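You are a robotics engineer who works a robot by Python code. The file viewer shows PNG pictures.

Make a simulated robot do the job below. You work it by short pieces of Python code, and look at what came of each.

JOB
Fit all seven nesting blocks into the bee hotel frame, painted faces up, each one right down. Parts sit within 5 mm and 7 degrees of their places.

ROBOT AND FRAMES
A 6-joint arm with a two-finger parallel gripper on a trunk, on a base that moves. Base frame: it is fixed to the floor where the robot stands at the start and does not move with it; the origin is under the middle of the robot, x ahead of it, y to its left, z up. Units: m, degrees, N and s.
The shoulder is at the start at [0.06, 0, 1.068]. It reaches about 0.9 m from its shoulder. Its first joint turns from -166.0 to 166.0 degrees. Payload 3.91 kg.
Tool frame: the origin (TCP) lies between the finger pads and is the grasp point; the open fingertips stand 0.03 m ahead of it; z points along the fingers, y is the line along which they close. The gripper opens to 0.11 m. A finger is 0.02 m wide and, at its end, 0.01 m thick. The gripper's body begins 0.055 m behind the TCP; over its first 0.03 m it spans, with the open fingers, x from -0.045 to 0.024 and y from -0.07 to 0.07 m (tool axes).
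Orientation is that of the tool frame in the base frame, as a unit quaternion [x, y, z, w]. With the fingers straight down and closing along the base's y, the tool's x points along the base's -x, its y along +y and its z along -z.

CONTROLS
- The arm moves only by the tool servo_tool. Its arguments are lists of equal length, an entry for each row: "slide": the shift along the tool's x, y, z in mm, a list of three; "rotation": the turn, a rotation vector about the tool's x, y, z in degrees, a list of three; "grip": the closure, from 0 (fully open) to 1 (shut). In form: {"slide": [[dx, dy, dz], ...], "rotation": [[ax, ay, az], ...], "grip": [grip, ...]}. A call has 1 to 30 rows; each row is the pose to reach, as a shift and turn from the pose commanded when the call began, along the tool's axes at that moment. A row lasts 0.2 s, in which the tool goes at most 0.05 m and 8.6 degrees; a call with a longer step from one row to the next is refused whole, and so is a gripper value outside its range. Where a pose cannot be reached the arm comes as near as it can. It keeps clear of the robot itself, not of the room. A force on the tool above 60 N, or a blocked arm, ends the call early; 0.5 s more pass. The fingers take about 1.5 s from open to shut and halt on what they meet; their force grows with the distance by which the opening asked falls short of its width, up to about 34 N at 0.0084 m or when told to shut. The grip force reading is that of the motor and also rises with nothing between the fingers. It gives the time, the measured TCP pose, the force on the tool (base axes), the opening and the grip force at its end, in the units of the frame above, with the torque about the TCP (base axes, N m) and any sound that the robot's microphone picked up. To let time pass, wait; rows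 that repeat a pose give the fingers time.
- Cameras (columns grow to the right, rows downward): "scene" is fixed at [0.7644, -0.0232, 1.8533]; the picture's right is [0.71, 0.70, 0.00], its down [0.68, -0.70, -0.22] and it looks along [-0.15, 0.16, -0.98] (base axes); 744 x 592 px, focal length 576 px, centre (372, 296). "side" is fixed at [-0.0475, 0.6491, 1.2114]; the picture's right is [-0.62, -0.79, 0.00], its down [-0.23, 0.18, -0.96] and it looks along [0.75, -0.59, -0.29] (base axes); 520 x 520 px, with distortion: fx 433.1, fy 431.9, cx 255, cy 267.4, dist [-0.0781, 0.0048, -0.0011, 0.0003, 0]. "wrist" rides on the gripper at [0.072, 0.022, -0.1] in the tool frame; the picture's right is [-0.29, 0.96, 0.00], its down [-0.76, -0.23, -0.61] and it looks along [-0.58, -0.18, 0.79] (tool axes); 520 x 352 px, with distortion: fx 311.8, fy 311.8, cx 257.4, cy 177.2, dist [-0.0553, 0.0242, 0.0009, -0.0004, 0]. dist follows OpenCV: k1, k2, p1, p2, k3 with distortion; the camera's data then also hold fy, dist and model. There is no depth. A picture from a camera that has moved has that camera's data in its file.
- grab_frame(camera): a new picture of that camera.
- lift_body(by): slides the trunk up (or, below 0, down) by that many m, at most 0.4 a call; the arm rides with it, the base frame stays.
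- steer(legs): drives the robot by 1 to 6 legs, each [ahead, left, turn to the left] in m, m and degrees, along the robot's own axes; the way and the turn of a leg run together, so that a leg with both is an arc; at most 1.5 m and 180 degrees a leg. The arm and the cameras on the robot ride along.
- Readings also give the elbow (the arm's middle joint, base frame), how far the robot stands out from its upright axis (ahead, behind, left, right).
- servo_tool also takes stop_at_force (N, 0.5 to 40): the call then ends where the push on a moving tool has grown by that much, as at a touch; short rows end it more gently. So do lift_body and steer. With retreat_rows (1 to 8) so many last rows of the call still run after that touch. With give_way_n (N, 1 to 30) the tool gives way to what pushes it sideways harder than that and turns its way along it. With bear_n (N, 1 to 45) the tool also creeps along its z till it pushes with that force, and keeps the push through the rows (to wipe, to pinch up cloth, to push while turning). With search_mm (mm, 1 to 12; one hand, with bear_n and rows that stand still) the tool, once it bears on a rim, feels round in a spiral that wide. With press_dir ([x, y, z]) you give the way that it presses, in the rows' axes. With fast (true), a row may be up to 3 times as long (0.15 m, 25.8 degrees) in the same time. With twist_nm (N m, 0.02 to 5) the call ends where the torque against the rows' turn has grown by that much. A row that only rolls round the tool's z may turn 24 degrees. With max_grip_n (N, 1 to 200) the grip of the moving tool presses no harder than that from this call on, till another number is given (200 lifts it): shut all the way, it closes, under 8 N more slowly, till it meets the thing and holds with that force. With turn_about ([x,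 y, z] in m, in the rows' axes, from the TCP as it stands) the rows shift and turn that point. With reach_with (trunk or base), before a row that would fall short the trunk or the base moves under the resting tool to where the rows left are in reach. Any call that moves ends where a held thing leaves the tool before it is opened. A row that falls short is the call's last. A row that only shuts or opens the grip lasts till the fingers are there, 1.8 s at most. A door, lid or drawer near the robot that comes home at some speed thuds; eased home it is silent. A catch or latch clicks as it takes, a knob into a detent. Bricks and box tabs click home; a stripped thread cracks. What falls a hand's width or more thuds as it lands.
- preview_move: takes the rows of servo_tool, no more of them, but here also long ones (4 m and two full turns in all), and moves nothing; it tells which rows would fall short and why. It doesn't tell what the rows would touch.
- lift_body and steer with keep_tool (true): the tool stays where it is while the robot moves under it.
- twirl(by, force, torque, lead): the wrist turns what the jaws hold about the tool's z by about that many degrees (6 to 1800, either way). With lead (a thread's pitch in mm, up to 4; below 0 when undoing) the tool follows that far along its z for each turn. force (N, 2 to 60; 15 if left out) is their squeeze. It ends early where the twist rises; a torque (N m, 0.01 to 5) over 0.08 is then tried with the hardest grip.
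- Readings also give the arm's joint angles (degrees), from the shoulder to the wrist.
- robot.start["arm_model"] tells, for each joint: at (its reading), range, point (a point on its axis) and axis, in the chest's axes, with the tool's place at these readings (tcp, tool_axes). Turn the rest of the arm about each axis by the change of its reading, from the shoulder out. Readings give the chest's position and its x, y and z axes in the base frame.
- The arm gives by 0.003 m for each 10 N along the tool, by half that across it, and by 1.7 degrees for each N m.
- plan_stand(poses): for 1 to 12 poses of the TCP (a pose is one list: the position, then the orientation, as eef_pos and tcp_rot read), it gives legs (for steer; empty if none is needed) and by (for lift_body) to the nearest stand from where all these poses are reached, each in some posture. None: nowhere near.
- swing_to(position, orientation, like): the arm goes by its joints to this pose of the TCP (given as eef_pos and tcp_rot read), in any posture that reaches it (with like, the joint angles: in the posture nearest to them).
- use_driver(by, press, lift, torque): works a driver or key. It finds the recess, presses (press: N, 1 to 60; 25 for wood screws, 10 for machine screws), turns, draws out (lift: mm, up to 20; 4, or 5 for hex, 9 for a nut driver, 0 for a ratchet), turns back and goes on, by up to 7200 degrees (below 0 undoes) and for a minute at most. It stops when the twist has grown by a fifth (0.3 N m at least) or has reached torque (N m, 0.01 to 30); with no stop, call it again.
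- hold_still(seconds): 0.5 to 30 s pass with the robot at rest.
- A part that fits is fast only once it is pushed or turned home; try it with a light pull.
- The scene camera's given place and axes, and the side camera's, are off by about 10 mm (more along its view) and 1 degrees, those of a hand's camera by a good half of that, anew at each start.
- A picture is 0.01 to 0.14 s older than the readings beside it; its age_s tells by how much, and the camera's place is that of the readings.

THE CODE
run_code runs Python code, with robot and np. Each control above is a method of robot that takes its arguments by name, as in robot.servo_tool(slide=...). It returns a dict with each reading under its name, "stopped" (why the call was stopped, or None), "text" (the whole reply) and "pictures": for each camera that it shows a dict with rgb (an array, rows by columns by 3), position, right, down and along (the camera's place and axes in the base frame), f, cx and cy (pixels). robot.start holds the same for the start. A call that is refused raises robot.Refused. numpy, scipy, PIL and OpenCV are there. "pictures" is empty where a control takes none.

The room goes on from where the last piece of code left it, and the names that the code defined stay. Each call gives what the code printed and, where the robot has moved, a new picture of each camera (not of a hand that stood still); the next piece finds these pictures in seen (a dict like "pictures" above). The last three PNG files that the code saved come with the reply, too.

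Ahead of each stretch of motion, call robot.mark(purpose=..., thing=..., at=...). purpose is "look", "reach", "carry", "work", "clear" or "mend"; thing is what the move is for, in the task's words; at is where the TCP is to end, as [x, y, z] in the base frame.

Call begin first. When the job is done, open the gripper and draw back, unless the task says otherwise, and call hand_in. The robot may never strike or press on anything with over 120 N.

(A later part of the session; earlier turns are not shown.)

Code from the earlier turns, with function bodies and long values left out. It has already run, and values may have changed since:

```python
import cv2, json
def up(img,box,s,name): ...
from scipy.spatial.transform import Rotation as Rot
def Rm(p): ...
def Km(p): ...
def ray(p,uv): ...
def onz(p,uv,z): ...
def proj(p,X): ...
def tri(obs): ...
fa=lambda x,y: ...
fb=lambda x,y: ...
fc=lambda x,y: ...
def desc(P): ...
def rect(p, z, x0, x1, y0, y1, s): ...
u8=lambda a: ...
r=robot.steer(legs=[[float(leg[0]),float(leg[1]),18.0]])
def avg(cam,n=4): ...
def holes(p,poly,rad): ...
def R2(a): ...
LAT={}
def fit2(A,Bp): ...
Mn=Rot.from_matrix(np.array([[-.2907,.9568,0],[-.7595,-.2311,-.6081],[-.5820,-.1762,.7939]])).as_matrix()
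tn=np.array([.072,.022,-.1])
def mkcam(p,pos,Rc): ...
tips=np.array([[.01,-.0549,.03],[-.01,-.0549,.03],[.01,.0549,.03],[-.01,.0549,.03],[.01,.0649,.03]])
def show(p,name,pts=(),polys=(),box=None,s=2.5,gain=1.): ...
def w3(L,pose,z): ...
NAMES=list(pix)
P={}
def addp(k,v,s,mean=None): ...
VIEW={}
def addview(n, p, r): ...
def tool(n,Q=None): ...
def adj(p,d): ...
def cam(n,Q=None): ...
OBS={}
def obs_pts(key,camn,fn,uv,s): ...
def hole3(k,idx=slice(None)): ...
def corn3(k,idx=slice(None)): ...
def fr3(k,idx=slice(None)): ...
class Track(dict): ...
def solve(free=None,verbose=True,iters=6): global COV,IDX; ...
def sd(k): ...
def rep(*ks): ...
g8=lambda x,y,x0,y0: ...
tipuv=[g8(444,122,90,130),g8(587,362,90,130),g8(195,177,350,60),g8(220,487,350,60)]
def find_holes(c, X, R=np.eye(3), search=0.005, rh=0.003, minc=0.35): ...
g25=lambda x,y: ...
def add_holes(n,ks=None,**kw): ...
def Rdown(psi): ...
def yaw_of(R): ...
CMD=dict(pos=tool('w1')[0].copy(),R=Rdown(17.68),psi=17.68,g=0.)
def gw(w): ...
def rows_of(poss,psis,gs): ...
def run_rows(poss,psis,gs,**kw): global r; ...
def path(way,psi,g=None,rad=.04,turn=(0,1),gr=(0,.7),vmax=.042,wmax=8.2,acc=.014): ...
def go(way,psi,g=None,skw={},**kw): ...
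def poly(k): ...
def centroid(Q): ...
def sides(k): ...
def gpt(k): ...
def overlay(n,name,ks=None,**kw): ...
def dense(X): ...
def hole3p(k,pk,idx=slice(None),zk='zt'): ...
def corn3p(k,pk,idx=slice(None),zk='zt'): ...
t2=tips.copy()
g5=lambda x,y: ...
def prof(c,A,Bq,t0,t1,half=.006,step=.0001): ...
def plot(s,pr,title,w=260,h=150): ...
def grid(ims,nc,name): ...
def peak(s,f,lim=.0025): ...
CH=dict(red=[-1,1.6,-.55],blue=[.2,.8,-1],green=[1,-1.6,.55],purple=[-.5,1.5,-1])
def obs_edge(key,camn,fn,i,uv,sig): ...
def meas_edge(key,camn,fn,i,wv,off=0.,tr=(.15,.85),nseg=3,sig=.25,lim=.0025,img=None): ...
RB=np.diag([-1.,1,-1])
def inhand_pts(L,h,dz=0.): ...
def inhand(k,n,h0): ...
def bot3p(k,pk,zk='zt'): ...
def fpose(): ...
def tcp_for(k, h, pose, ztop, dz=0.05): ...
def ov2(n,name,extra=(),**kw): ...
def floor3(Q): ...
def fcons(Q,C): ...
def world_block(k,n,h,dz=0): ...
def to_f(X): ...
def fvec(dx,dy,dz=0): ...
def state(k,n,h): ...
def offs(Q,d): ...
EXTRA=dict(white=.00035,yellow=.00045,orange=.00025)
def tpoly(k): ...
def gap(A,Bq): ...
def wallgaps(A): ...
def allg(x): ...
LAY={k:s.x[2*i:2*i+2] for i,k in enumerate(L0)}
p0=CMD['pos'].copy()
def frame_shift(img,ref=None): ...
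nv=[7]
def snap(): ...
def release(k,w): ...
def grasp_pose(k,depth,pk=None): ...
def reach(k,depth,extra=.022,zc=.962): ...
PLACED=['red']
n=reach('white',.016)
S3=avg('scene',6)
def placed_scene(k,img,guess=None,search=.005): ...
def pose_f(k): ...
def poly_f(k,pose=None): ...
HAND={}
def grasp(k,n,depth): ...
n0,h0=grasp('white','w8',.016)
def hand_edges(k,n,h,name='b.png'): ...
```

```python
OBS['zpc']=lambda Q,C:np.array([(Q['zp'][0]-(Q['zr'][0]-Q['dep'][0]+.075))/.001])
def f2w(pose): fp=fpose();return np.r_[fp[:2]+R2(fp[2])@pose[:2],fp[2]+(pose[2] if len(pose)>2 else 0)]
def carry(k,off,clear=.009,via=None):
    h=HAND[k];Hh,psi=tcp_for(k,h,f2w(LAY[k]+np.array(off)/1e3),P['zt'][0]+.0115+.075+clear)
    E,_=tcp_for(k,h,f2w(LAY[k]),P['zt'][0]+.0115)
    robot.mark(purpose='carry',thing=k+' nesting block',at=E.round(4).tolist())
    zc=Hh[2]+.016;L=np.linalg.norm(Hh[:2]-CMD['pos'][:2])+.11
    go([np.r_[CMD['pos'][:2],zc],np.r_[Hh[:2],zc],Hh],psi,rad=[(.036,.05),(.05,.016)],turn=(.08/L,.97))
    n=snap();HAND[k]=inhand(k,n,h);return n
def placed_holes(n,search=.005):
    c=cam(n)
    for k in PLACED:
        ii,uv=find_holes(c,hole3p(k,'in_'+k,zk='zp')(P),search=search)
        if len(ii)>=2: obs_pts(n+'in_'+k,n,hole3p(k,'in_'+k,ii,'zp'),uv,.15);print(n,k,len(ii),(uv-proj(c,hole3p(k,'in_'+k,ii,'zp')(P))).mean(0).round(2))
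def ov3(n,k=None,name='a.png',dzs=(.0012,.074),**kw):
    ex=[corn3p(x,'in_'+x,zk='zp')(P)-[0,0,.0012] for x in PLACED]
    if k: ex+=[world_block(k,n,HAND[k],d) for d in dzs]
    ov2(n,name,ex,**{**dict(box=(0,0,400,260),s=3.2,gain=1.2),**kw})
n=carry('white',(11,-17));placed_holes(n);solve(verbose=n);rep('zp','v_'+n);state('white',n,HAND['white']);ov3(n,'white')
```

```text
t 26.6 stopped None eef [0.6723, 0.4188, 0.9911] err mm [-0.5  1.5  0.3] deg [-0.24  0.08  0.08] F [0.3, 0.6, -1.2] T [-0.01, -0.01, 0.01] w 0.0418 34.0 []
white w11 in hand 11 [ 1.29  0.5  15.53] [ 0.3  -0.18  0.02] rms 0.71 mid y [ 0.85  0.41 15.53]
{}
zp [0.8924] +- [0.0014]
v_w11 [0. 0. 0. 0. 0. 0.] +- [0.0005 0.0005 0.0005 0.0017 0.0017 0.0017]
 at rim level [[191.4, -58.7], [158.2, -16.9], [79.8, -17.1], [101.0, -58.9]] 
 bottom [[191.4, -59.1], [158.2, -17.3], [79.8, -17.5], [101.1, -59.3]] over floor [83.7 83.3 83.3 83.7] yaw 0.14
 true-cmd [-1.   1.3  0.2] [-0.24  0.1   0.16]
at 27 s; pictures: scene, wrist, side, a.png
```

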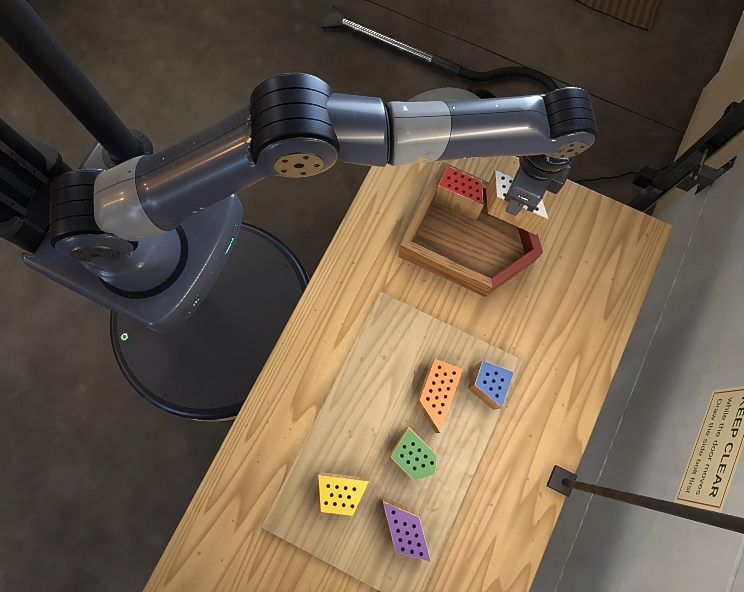

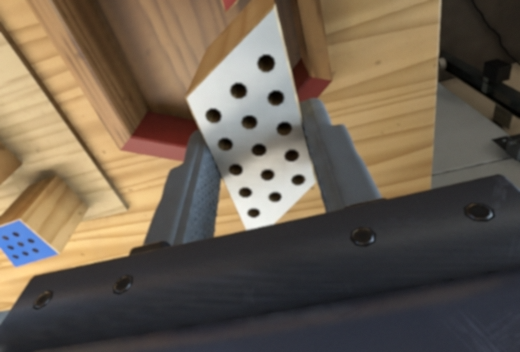

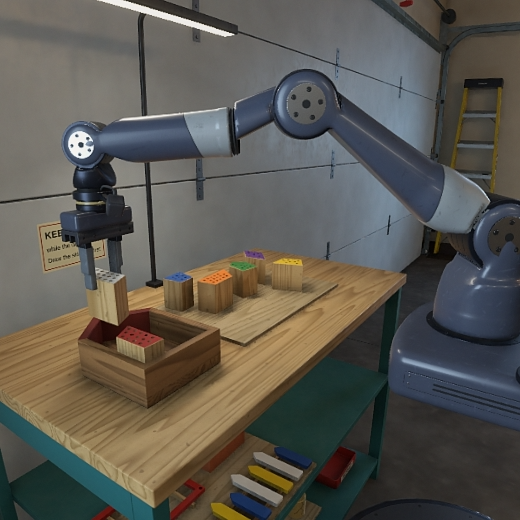

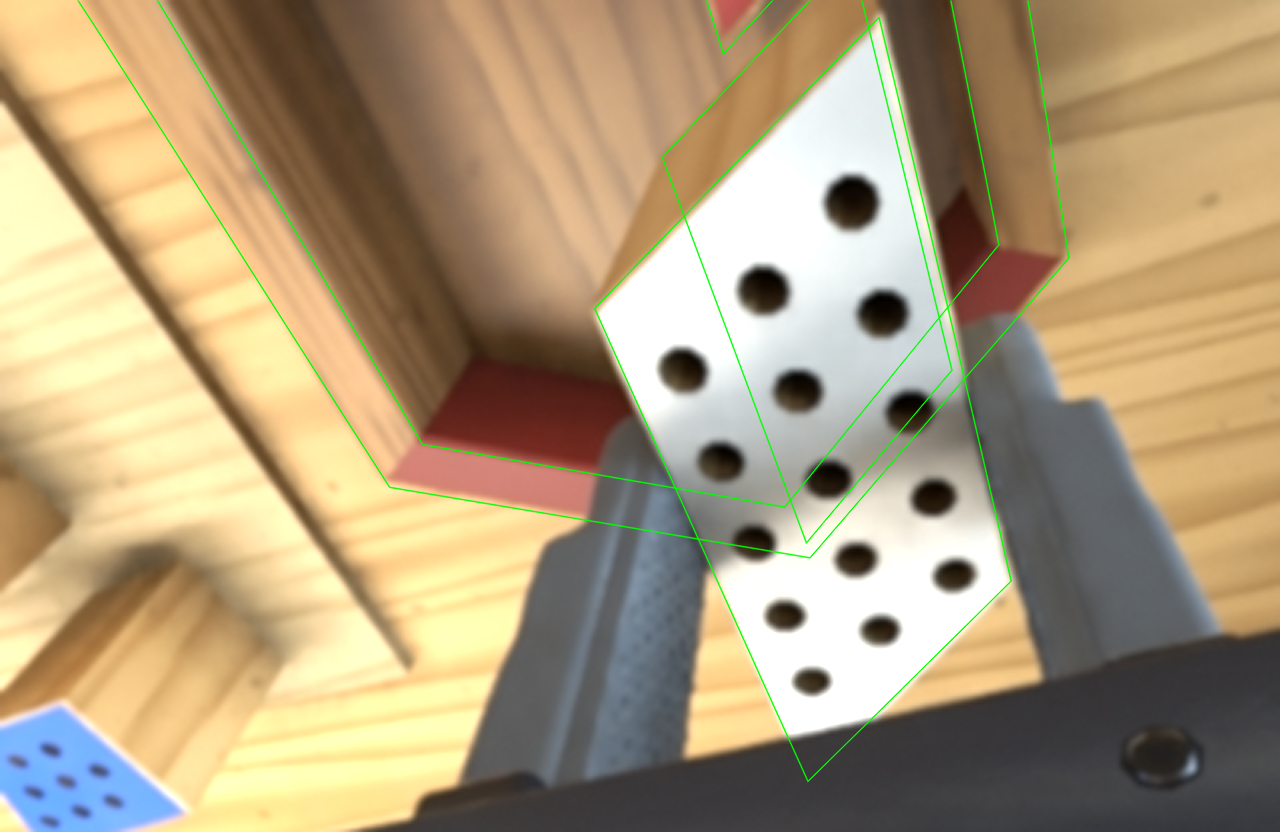

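```python
add_holes(n,['blue'])
print(meas_edge(n+'e_fin2',n,fr3('fin'),2,[1,1,1],tr=(.06,.45),sig=.4),meas_edge(n+'e_fout2',n,fr3('fout'),2,[0,1,0],tr=(.06,.42),sig=.5),meas_edge(n+'e_fin3',n,fr3('fin'),3,[1,1,1],tr=(.83,.96),nseg=2,sig=.4),
 meas_edge(n+'e_fout3',n,fr3('fout'),3,[0,1,0],tr=(.86,.97),nseg=2,sig=.5),meas_edge(n+'e_fout4',n,fr3('fout'),4,[0,1,1],tr=(.03,.33),sig=.5),meas_edge(n+'e_fin4',n,fr3('fin'),4,[1,1,1],tr=(.05,.33),sig=.5),
 meas_edge(n+'e_fout1',n,fr3('fout'),1,[0,1,0],tr=(.4,.95),nseg=4,sig=.6),meas_edge(n+'e_floor2',n,floor3,2,[.5,-1,0],tr=(.08,.45),sig=.5,lim=.004))
def held_scene(k,n,img=None):
    img=avg('scene')['rgb'] if img is None else img;c=dict(cam('scene'));c['rgb']=img;h=HAND[k].copy();ct=cam('tool')
    Xc=(inhand_pts(LAT[k]*P['pitch'],h)-ct['position'])@Rm(ct).T
    def fn(Q,ii=slice(None)): cc=cam(n,Q);return Xc[ii]@Rm(cc)+cc['position']
    ii,uv=find_holes(c,fn(P),search=.003)
    if len(ii): obs_pts(n+'S_held','scene',lambda Q:fn(Q,ii),uv,.2);print('scene sees held',len(ii),((onz(c,uv,fn(P,ii)[:,2].mean())-fn(P,ii)).mean(0)*1e3).round(2))
held_scene('white',n)
solve(verbose=n);rep('zp','dep','v_'+n);print(*desc(fr3('fin')(P)))
CHAM=np.array([1.2,1.0,.8,.8,1.2])*1e-3
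def held_pose(k,n,dz=.075): return fit2(poly(k),to_f(world_block(k,n,HAND[k],dz)))
def clear(k,pose):
    A=poly_f(k,pose);return {**{x:round(float(gap(A,poly_f(x)))*1e3,1) for x in PLACED if x!=k},'walls':((wallgaps(A)-CHAM)*1e3).round(1).tolist()}
HAND['white']=inhand('white',n,HAND['white']);state('white',n,HAND['white']);hp=held_pose('white',n);print(hp,clear('white',hp),pose_f('red'),clear('red',pose_f('red')))
```

```text
w11 blue 7 [-0.52 -1.41]
[-1.5, -0.8, -0.8] [-1.4, -1.3, -1.1] [-1.2, -1.5] [-1.1, -1.0] [-0.8, -0.5] [0.5, 0.1, 0.1] [-0.6, 0.2, 0.4, 0.8] [-1.7, -1.7, -1.9]
scene sees held 2 [-0.06  0.94 -0.  ]
{'w11h_blue': 0.3, 'w11e_fin2': 0.7, 'w11e_fout2': 0.1, 'w11e_fin3': 0.6, 'w11e_fout3': 0.3, 'w11e_fout4': 0.7, 'w11e_fin4': 1.1, 'w11e_fout1': 0.9, 'w11e_floor2': 0.6, 'w11S_held': 0.5}
zp [0.892] +- [0.0013]
dep [0.0505] +- [0.0005]
v_w11 [ 0.0003  0.0004  0.0004 -0.0006 -0.0015  0.001 ] +- [0.0003 0.0003 0.0003 0.0014 0.0014 0.001 ]
L [152.6 156.2  95.3  88.  147.1] ang [ 90.   90.  118.6 112.9 128.5] dir [ -72.4   17.6   79.   146.1 -162.4] A 27007
white w11 in hand 11 [ 1.3   0.53 15.25] [ 0.33 -0.2   0.  ] rms 0.72 mid y [ 0.86  0.44 15.25]
 at rim level [[192.0, -58.3], [158.7, -16.6], [80.3, -16.9], [101.6, -58.7]] 
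 bottom [[192.0, -58.8], [158.8, -17.1], [80.4, -17.4], [101.7, -59.2]] over floor [85.1 84.7 84.5 85. ] yaw 0.21
 true-cmd [-0.7  1.7  0.6] [-0.27  0.01  0.22]
[ 0.13312458 -0.03802534  0.21431077] {'red': 3.9, 'walls': [78.6, 92.1, 11.9, 0.3, 15.5]} [ 0.04173608 -0.02325199 -0.27835174] {'walls': [-0.9, 107.6, 110.2, 62.3, -0.4]}
at 27 s; pictures: none, as the robot has not moved
```

```python
import re
def guarded(poss,psis,F,g=None,**kw):
    p0=CMD['pos'].copy();a0=CMD['psi'];psis=np.broadcast_to(psis,len(poss))
    run_rows(poss,psis,[CMD['g'] if g is None else g]*len(poss),stop_at_force=F,**kw)
    if r['stopped']:
        m=re.search(r'row (\d+)',r['stopped'])
        if m:
            i=int(m.group(1))-1;A=np.array(([p0]+list(poss))[i]);Bq=np.array(poss[i]);d=Bq-A
            t=np.clip((np.array(r['eef_pos'])-A)@d/(d@d+1e-12),0,1);CMD['pos']=A+t*d
            a=([a0]+list(psis))[i];CMD['psi']=a+t*(psis[i]-a);CMD['R']=Rdown(CMD['psi'])
p0=CMD['pos'].copy();ps=CMD['psi']-.2
guarded([p0+fvec(-2,0,-6),p0+fvec(-2,0,-40),p0+fvec(-4.6,4,-80)],ps,6)
n=snap();HAND['white']=inhand('white',n,HAND['white']);placed_holes(n);held_scene('white',n);solve(verbose=n);state('white',n,HAND['white']);hp=held_pose('white',n,.04);print(hp,clear('white',hp));ov3(n,'white',dzs=(.0012,))
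```

```text
t 30.4 stopped None eef [0.6679, 0.4211, 0.912] err mm [0.7 1.3 1.2] deg [ 0.03 -0.23  0.06] F [-0.3, -0.3, -0.9] T [-0.01, -0.04, 0.0] w 0.0418 33.9 []
white w12 in hand 11 [ 1.35  0.54 15.18] [ 0.3  -0.17 -0.  ] rms 0.6 mid y [ 0.91  0.45 15.18]
scene sees held 2 [-0.99 -0.17  0.  ]
{'w12S_held': 0.4}
 at rim level [[187.4, -54.9], [154.5, -12.9], [76.1, -12.6], [97.1, -54.5]] 
 bottom [[187.7, -55.2], [154.7, -13.2], [76.4, -12.9], [97.3, -54.9]] over floor [6.  5.6 5.2 5.5] yaw -0.25
 true-cmd [-0.4  1.4  1.3] [-0.02 -0.14 -0.06]
[ 0.12873536 -0.03375285 -0.24594991] {'red': 2.1, 'walls': [74.4, 96.2, 17.7, 1.2, 11.1]}
at 30 s; pictures: scene, wrist, side, a.png
```

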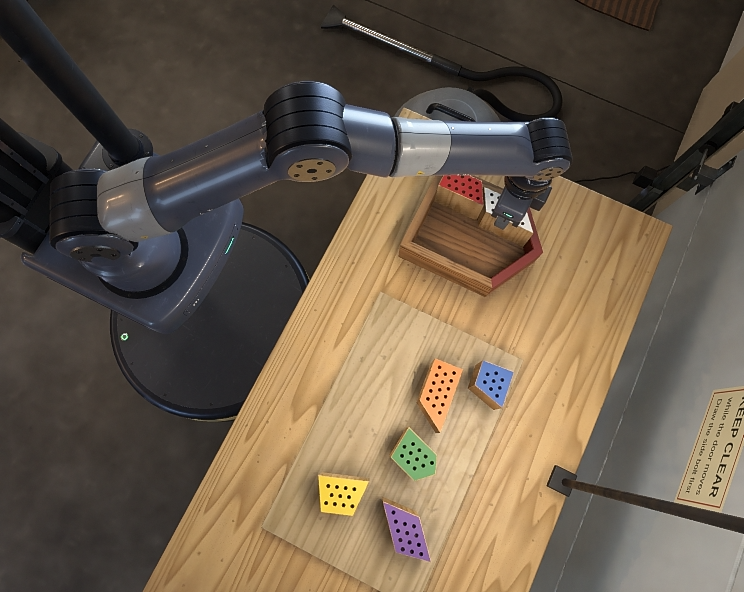

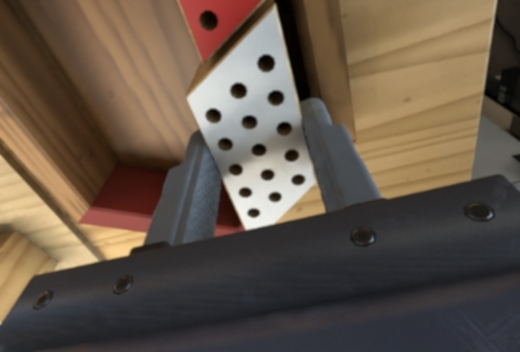

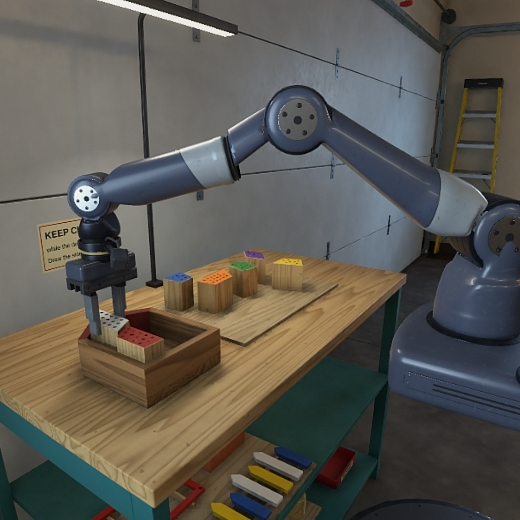

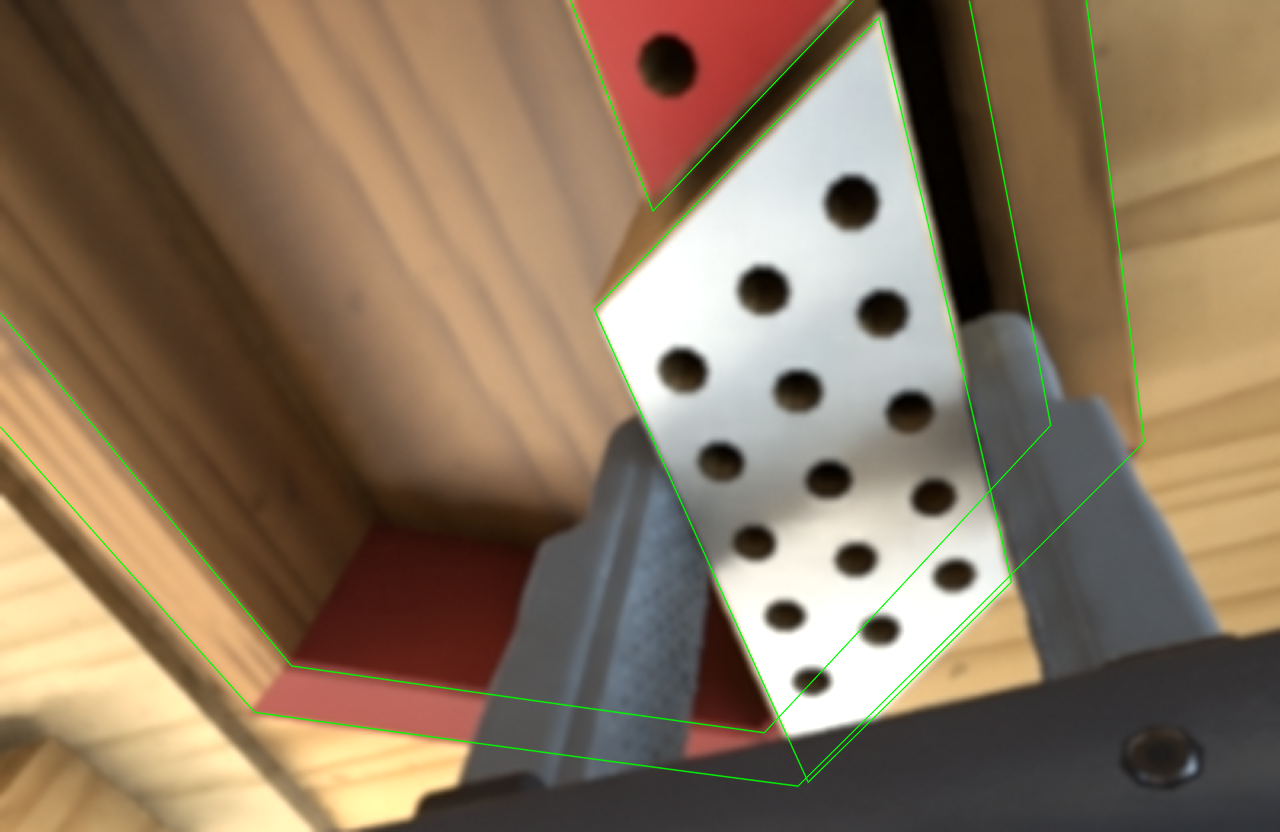

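```python
def placed_holes(n,search=.004):
    c=cam(n)
    for k in PLACED:
        ii,uv=find_holes(c,hole3p(k,'in_'+k,zk='zp')(P),search=search)
        if len(ii) and HELD[0]:
            q=proj(c,world_block(HELD[0],n,HAND[HELD[0]])).astype(np.float32)
            m=[cv2.pointPolygonTest(q,(float(u[0]),float(u[1])),False)<0 for u in uv];ii=list(np.array(ii)[m]);uv=uv[m]
        if len(ii)>=1: obs_pts(n+'in_'+k,n,hole3p(k,'in_'+k,ii,'zp'),uv,.15);print(n,k,len(ii),(uv-proj(c,hole3p(k,'in_'+k,ii,'zp')(P))).mean(0).round(2))
HELD=['white'];placed_holes(n)
print(meas_edge(n+'e_fin2',n,fr3('fin'),2,[1,1,1],tr=(.06,.36),sig=.4),meas_edge(n+'e_fout2',n,fr3('fout'),2,[0,1,0],tr=(.06,.33),sig=.5),meas_edge(n+'e_fout4',n,fr3('fout'),4,[0,1,1],tr=(.15,.5),sig=.5))
solve(verbose=n);hp=held_pose('white',n,.04);cl=clear('white',hp);print(hp,cl)
dy=cl['walls'][4]+.5;dv=-dy*.51-(cl['red']-.35)/.89;print(dv,dy,clear('white',np.r_[hp[:2]+[dv/1e3,dy/1e3],0]))
p0=CMD['pos'].copy();ps=CMD['psi']-hp[2]
guarded([p0+fvec(dv*.8,dy*.75,-3),p0+fvec(dv,dy,-4),p0+fvec(dv,dy,-5.3),p0+fvec(dv,dy,-6.3)],ps,6)
n=snap();HAND['white']=inhand('white',n,HAND['white']);placed_holes(n);held_scene('white',n);solve(verbose=n);state('white',n,HAND['white']);hp=held_pose('white',n,.04);print(hp,clear('white',hp));ov3(n,'white',dzs=(.0012,))
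```

```text
w12 red 1 [-0.99  0.47]
[-1.6, -1.4, -0.1] [0.7, 0.8, 0.8] [-0.3, -0.3]
{'w12S_held': 0.5, 'w12in_red': 0.0, 'w12e_fin2': 2.8, 'w12e_fout2': 1.2, 'w12e_fout4': 0.3}
[ 0.12870126 -0.03355545 -0.22514876] {'red': 2.3, 'walls': [74.4, 96.4, 17.8, 1.0, 11.0]}
-8.056011235955056 11.5 {'red': 0.2, 'walls': [66.2, 108.1, 30.5, 0.1, -0.3]}
t 32.2 stopped stopped in row 4: the force on the tool changed by as much as was asked; the commanded pose now lies on the row's line, as far along as the tool got eef [0.656, 0.4279, 0.9076] err mm [-0.  -0.4  3.1] deg [-0.23 -0.04 -0.05] F [0.3, -2.4, 1.3] T [-0.03, 0.05, -0.01] w 0.0418 33.5 []
clock: 32.2
eef_pos: [0.656, 0.4279, 0.9076]
tcp_rot: [-0.153, 0.988, -0.002, 0.0]
force: [0.3, -2.4, 1.3]
wrist_torque: [-0.03, 0.05, -0.01]
width: 0.0418
grasp_force: 33.5
joint angles: [-34.3, 68.5, 0.0, 36.4, -0.2, 75.2, 34.3]
elbow: [0.461, 0.1813, 1.2281]
joints allow a turn about the tool's z of: [130.0, -200.0]
trunk travel left (down, up): [-0.508, 0.082]
robot x, y, heading: [0.2016, -0.0991, 17.7]
stands out: [0.647, 0.296, 0.42, 0.296]
chest position: [0.2014, -0.0961, 1.0683]
chest axes: [[0.9529, 0.3034, -0.001], [-0.3034, 0.9529, -0.0012], [0.0006, 0.0014, 1.0]]
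stopped in row 4: the force on the tool changed by as much as was asked; the commanded pose now lies on the row's line, as far along as the tool got
white w13 in hand 11 [ 1.38  0.54 15.2 ] [ 0.31 -0.14  0.01] rms 0.65 mid y [ 0.94  0.45 15.2 ]
w13 red 2 [-3.64 -0.24]
scene sees held 2 [-0.34  1.43  0.  ]
{'w13in_red': 0.4, 'w13S_held': 0.8}
 at rim level [[179.7, -43.9], [146.6, -2.0], [68.2, -2.1], [89.4, -43.9]] 
 bottom [[179.8, -44.3], [146.6, -2.5], [68.3, -2.5], [89.5, -44.4]] over floor [1.3 0.9 0.8 1.2] yaw 0.04
 true-cmd [0.2 0.8 2.2] [-0.2 -0.  -0. ]
[ 0.1208637  -0.02303286  0.03702308] {'red': 0.0, 'walls': [66.5, 107.1, 29.8, 0.5, 0.6]}
at 32 s; pictures: scene, wrist, side, a.png
```

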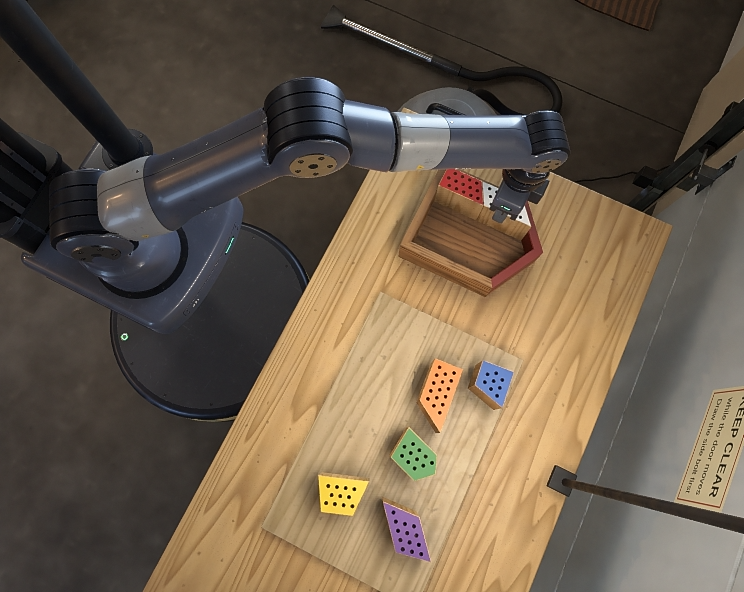

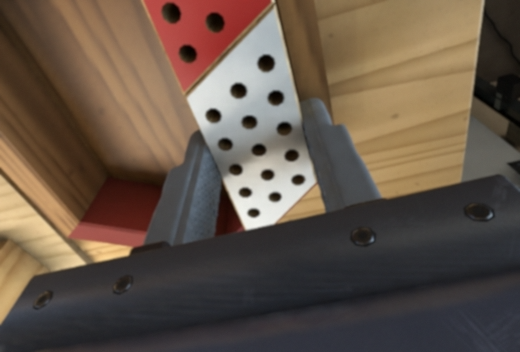

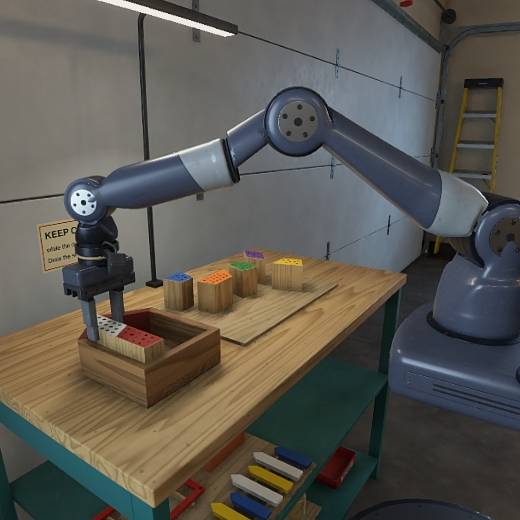

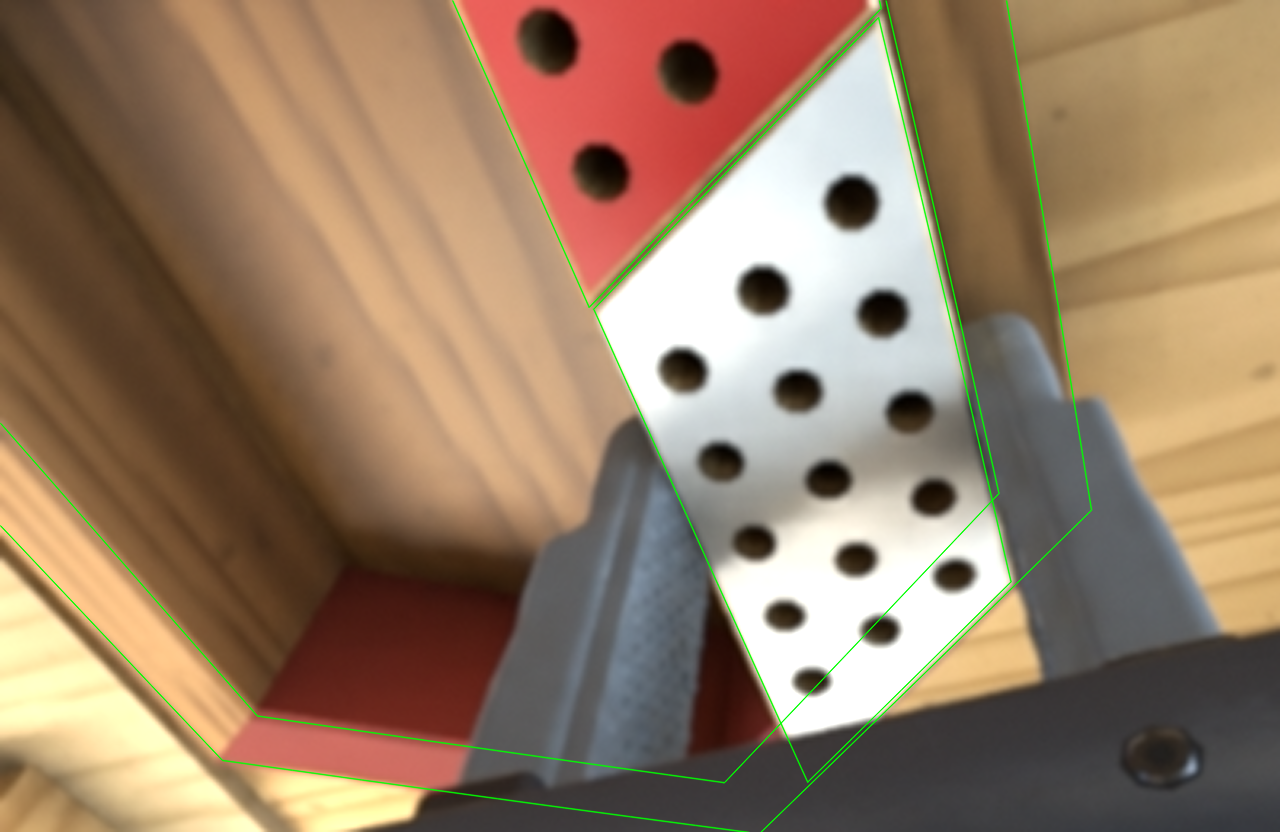

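```python
def finger_clear(k,extra):
    gp,wd,_=gpt(k);out=[]
    for sgn in(1,-1):
        y0=gp[1]+sgn*(wd+extra)/2;y1=y0+sgn*.011;a,b=sorted((y0,y1))
        F=w3(np.array([[gp[0]-.01,a],[gp[0]+.01,a],[gp[0]+.01,b],[gp[0]-.01,b]]),P['pose_'+k],0)[:,:2]
        out.append(min([gap(F,corn3(x)(P)[:,:2]) for x in NAMES if x not in PLACED and x!=k]+[1]))
    return np.round(out,3)
print(finger_clear('orange',.02))
hpw=hp.copy()
release('white',.056);HELD[0]=None;PLACED.append('white')
n=reach('orange',.016,.02)
S4=avg('scene',6);frame_shift(S4['rgb']);placed_scene('white',S4['rgb'],f2w(hpw))
solve(verbose=n);rep('zp','v_'+n)
for k in PLACED: print(k,pose_f(k),(poly_f(k)*1e3).round(1).tolist(),clear(k,pose_f(k)))
overlay(n,'a.png',['orange','green','yellow','blue','purple'])
```

```text
[0.02  0.064]
t 33.0 stopped None eef [0.6561, 0.4291, 0.9076] err mm [0.1 0.8 2.1] deg [-0.34 -0.05 -0.05] F [0.3, 0.6, -0.5] T [0.02, -0.01, 0.04] w 0.0566 0.0 []
t 36.6 stopped None eef [0.7918, 0.1051, 0.9349] err mm [-0.  -1.   2.7] deg [-0.03  0.16 -0.09] F [0.7, 0.2, 0.5] T [-0.01, 0.0, 0.05] w 0.0703 0.0 []
w14 orange 16 [0.87 1.36]
frame shift [('fout', 1, [-0.03, -0.13]), ('fout', 3, [0.02, -0.01]), ('fout', 0, [0.03, 0.03]), ('fin', 2, [-0.23, -0.12])]
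white scene holes 15 of 15
{'w14h_orange': 0.4}
zp [0.8924] +- [0.001]
v_w14 [-0.0003  0.0003 -0.0003 -0.0002 -0.0005 -0.0001] +- [0.0004 0.0004 0.0002 0.0016 0.0016 0.0011]
red [ 0.04172691 -0.02348311 -0.28175659] [[0.7, -1.1], [0.3, -43.8], [89.0, -44.3], [67.4, -1.4]] {'white': -0.2, 'walls': [-0.9, 107.3, 110.0, 62.4, -0.1]}
white [ 0.12064364 -0.02283856  0.15587198] [[180.3, -44.0], [146.5, -1.6], [67.4, -1.8], [89.0, -44.3]] {'red': -0.2, 'walls': [66.2, 107.2, 30.1, 0.6, 0.4]}
code8:21: RuntimeWarning: invalid value encountered in cast
  T=lambda q:np.round(((np.array(q)-[x0,y0]+.5)*s-.5)*16).astype(np.int32)
at 37 s; pictures: scene, wrist, side, a.png
```

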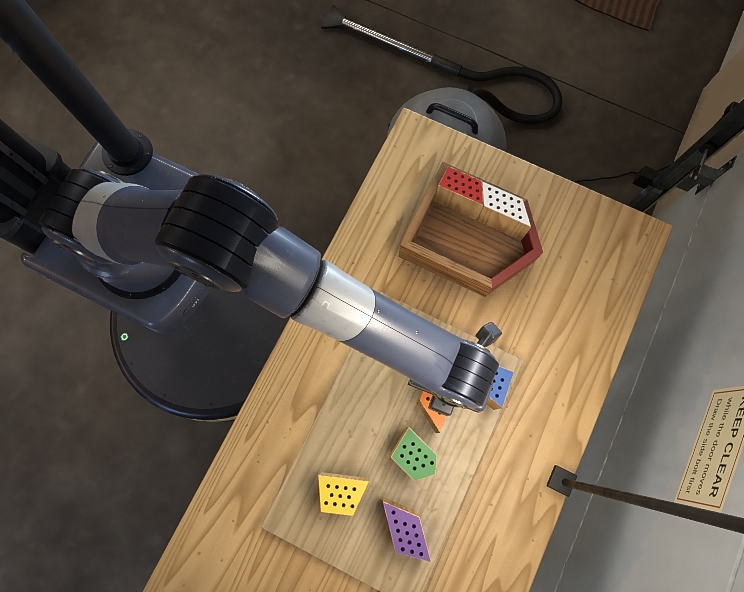

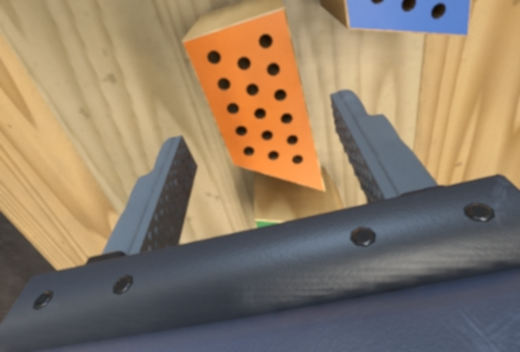

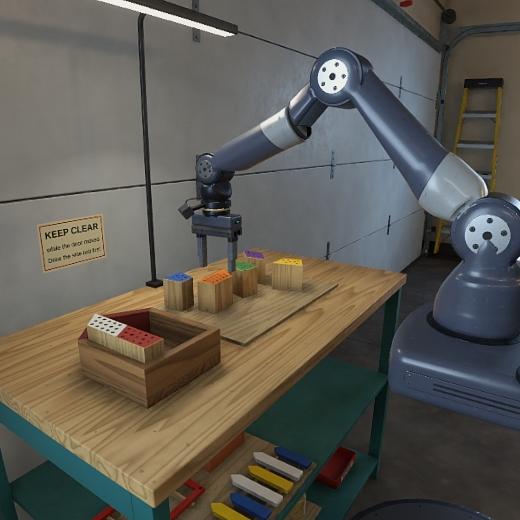

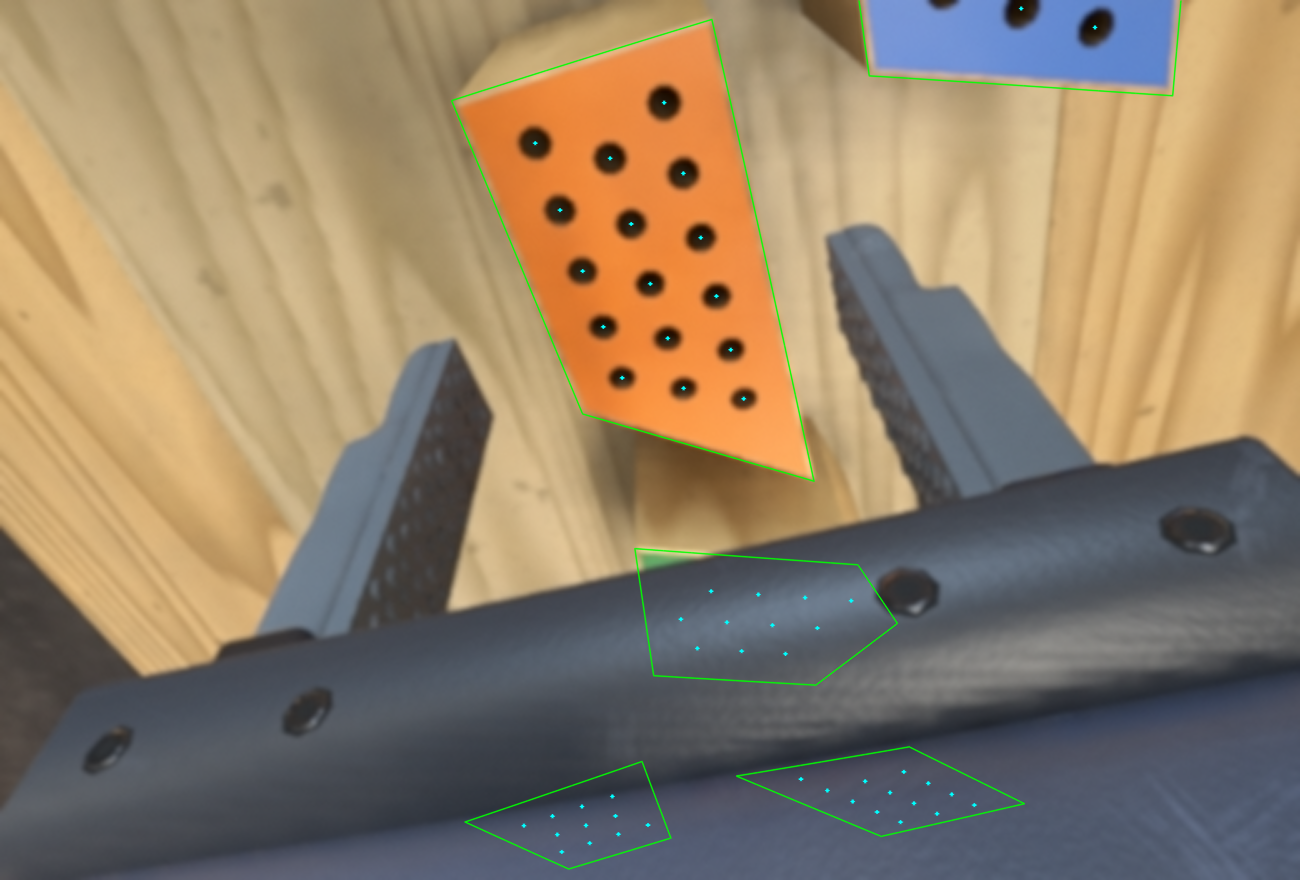

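```python
CH['orange']=[-.62,0,1];CH['yellow']=[-.3,-.4,1]
def refine_poly(k,n,edges=None,trs={}):
    out=[]
    for i in edges or range(len(poly(k))):
        out.append(meas_edge(f'{n}e_{k}{i}',n,corn3(k),i,CH[k],.0011,tr=trs.get(i,(.12,.88)),nseg=4,sig=.35,lim=.0024))
    print(k,out)
refine_poly('orange',n);EXTRA['orange']=0
for i in range(4): OBS.pop(f'Se_orange{i}')
solve(verbose=n);print(*desc(poly('orange')))
n0,h0=grasp('orange',n,.016)
cb=hand_edges('orange',n0,h0)
if 'orange' in HAND and .045<r['width']<.055:
    HELD[0]='orange'
    Hh,psi=tcp_for('orange',HAND['orange'],f2w(LAY['orange']+[.005,.006]),P['zr'][0]+.075+.01)
    n=carry('orange',(5,6),clear=-.012);placed_holes(n);held_scene('orange',n);solve(verbose=n);state('orange',n,HAND['orange']);ov3(n,'orange',name='c.png',box=(100,0,500,260))
```

```text
orange [[0.2, 0.3, 0.3, 0.2], [0.3, -0.0, 0.3, -0.2], [0.6, 0.7, 0.7, 0.7], [0.1, -0.0, -0.2]]
{'w14h_orange': 0.4, 'w14e_orange0': 0.1, 'w14e_orange1': 0.6, 'w14e_orange2': 0.3, 'w14e_orange3': 0.0}
L [ 75.1  63.4 112.3  51.3] ang [ 89.9 126.   54.   90.1] dir [ -0.   54.  180.  -90.1] A 4806
t 37.8 stopped None eef [0.7944, 0.1061, 0.8968] err mm [1.4 0.1 2.5] deg [-0.03  0.16 -0.27] F [-0.1, -0.8, 0.1] T [-0.02, 0.02, 0.02] w 0.0703 0.0 []
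orange w15 in hand 16 [ 3.35 -0.19 16.97] [-0.08  0.34 -0.  ] rms 1.03 mid y [ 0.4  -0.9  16.98]
t 39.1 stopped None eef [0.7925, 0.1056, 0.8975] err mm [-0.5 -0.4  3.2] deg [0.03 0.25 0.14] F [-0.8, 0.7, 0.0] T [-0.03, 0.01, 0.0] w 0.0495 33.8 []
orange w16 in hand 15 [ 3.24  1.09 16.33] [0.03 0.28 0.04] rms 1.16 mid y [ 0.29  0.38 16.34]
t 42.9 stopped None eef [0.6196, 0.3149, 0.9749] err mm [-1.3 -0.6  3.8] deg [ 0.06  0.36 -0.17] F [0.4, 0.0, -1.6] T [0.0, -0.04, 0.0] w 0.0495 33.8 []
orange w17 in hand 15 [ 3.09  1.14 16.65] [ 0.06 -0.28 -0.02] rms 0.6 mid y [ 0.14  0.43 16.64]
w17 red 9 [-0.48  0.17]
w17 white 14 [-0.29  0.34]
{'w17in_red': 0.3, 'w17in_white': 0.3}
 at rim level [[5.4, -145.3], [80.6, -145.4], [117.9, -94.2], [5.6, -94.0]] 
 bottom [[5.4, -145.2], [80.5, -145.3], [117.9, -94.1], [5.6, -94.0]] over floor [66.3 66.2 66.3 66.3] yaw -0.06
 true-cmd [-1.  -0.1  3.2] [ 0.06  0.34 -0.12]
at 43 s; pictures: scene, wrist, side, b.png, a.png, c.png
```

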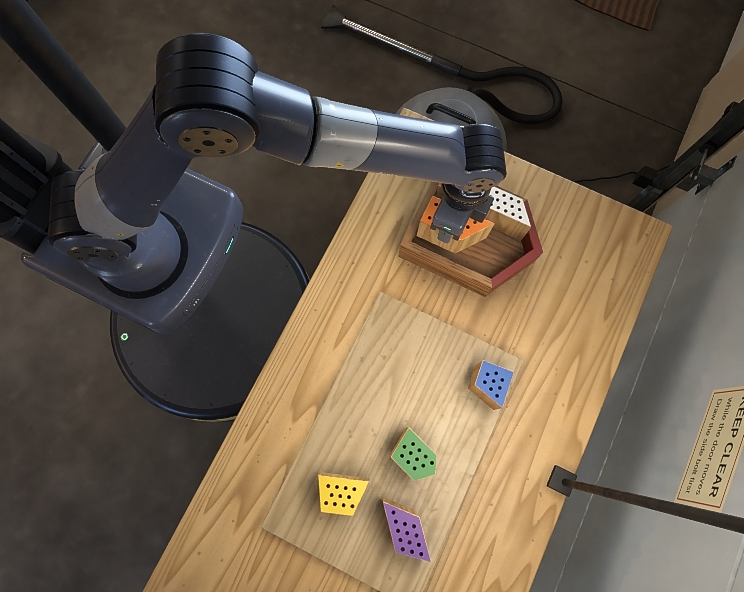

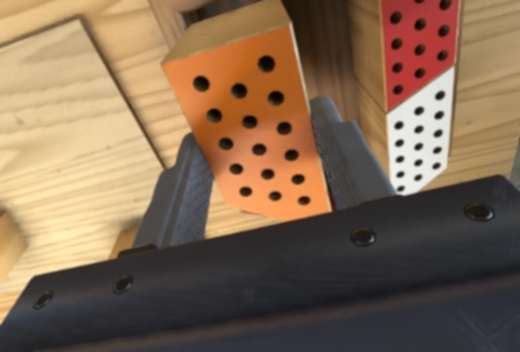

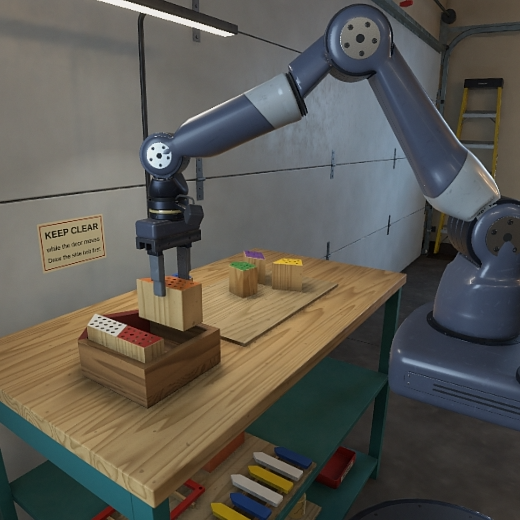

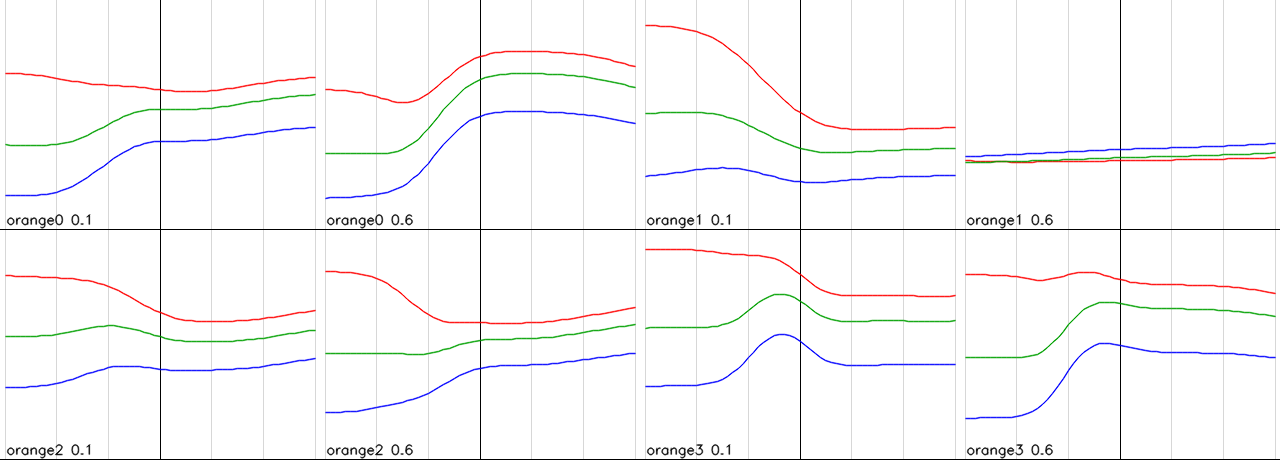

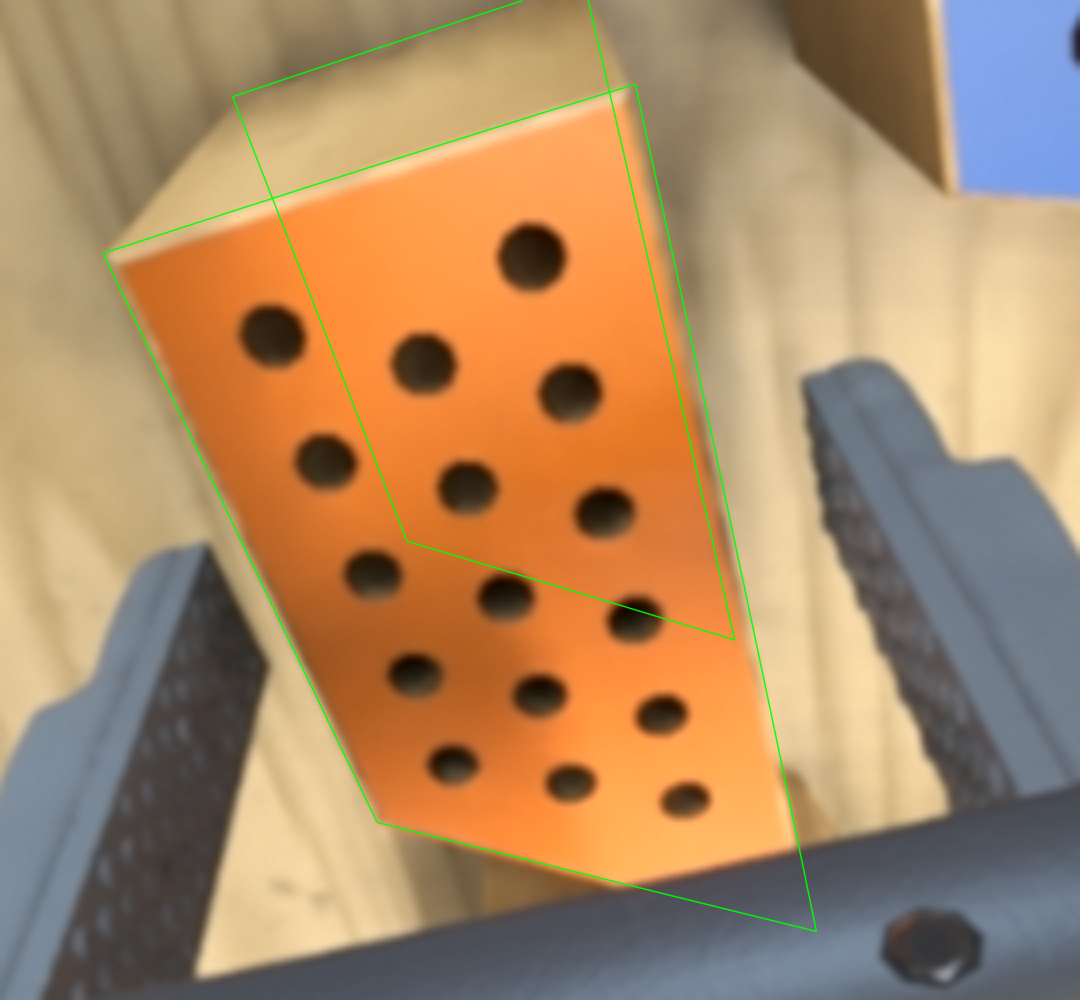

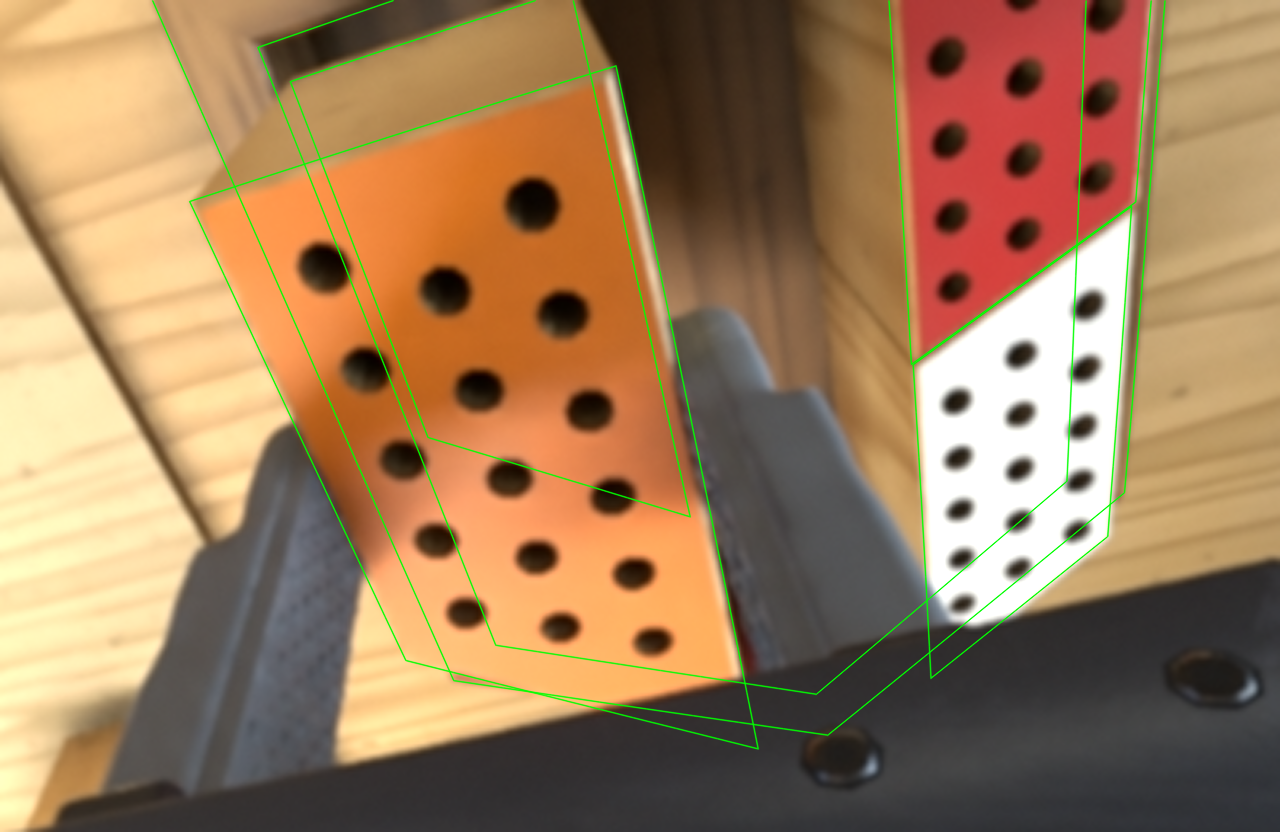

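```python
def look(k,dz=.04,**kw):
    global n,hp,cl
    n=snap();HAND[k]=inhand(k,n,HAND[k]);placed_holes(n);held_scene(k,n);solve(verbose=n);HAND[k]=inhand(k,n,HAND[k]);state(k,n,HAND[k]);hp=held_pose(k,n,dz);cl=clear(k,hp);print(hp,cl);ov3(n,k,**{**dict(dzs=(.0012,),box=(60,0,520,260),s=2.8),**kw})
def over_floor(k): return float(world_block(k,n,HAND[k])[:,2].mean()-P['zp'][0])*1e3
EXTRA['orange']=-.0002
p0=CMD['pos'].copy()
go([p0+fvec(-1,-1.5,-22),p0+fvec(-2.8,-4,-61)],CMD['psi'],vmax=.018,acc=.007,rad=.01)
look('orange');print(over_floor('orange'))
```

```text
t 44.3 stopped None eef [0.6174, 0.3114, 0.9119] err mm [-2.   0.6  1.8] deg [ 0.08  0.24 -0.3 ] F [-0.7, 0.2, -1.7] T [-0.02, 0.03, -0.01] w 0.0495 33.8 []
orange w18 in hand 15 [ 3.09  1.18 16.68] [ 0.02 -0.26 -0.04] rms 0.63 mid y [ 0.15  0.47 16.67]
w18 red 7 [ 1.11 -0.48]
w18 white 1 [ 0.9 -0.3]
{'w18in_red': 0.6, 'w18in_white': 0.2}
orange w18 in hand 15 [ 3.08  1.17 16.66] [ 0.02 -0.26 -0.03] rms 0.63 mid y [ 0.14  0.45 16.65]
 at rim level [[2.4, -148.6], [77.5, -148.8], [114.9, -97.7], [2.6, -97.4]] 
 bottom [[2.4, -148.5], [77.5, -148.8], [114.9, -97.6], [2.6, -97.3]] over floor [3.9 3.9 4.  4. ] yaw -0.16
 true-cmd [-1.4  0.4  2. ] [ 0.04  0.29 -0.24]
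[ 0.04704188 -0.1223803  -0.1632744 ] {'red': 53.5, 'white': 53.5, 'walls': [1.4, 2.9, 61.9, 85.5, 96.3]}
3.009476955862067
at 44 s; pictures: scene, wrist, side, a.png
```

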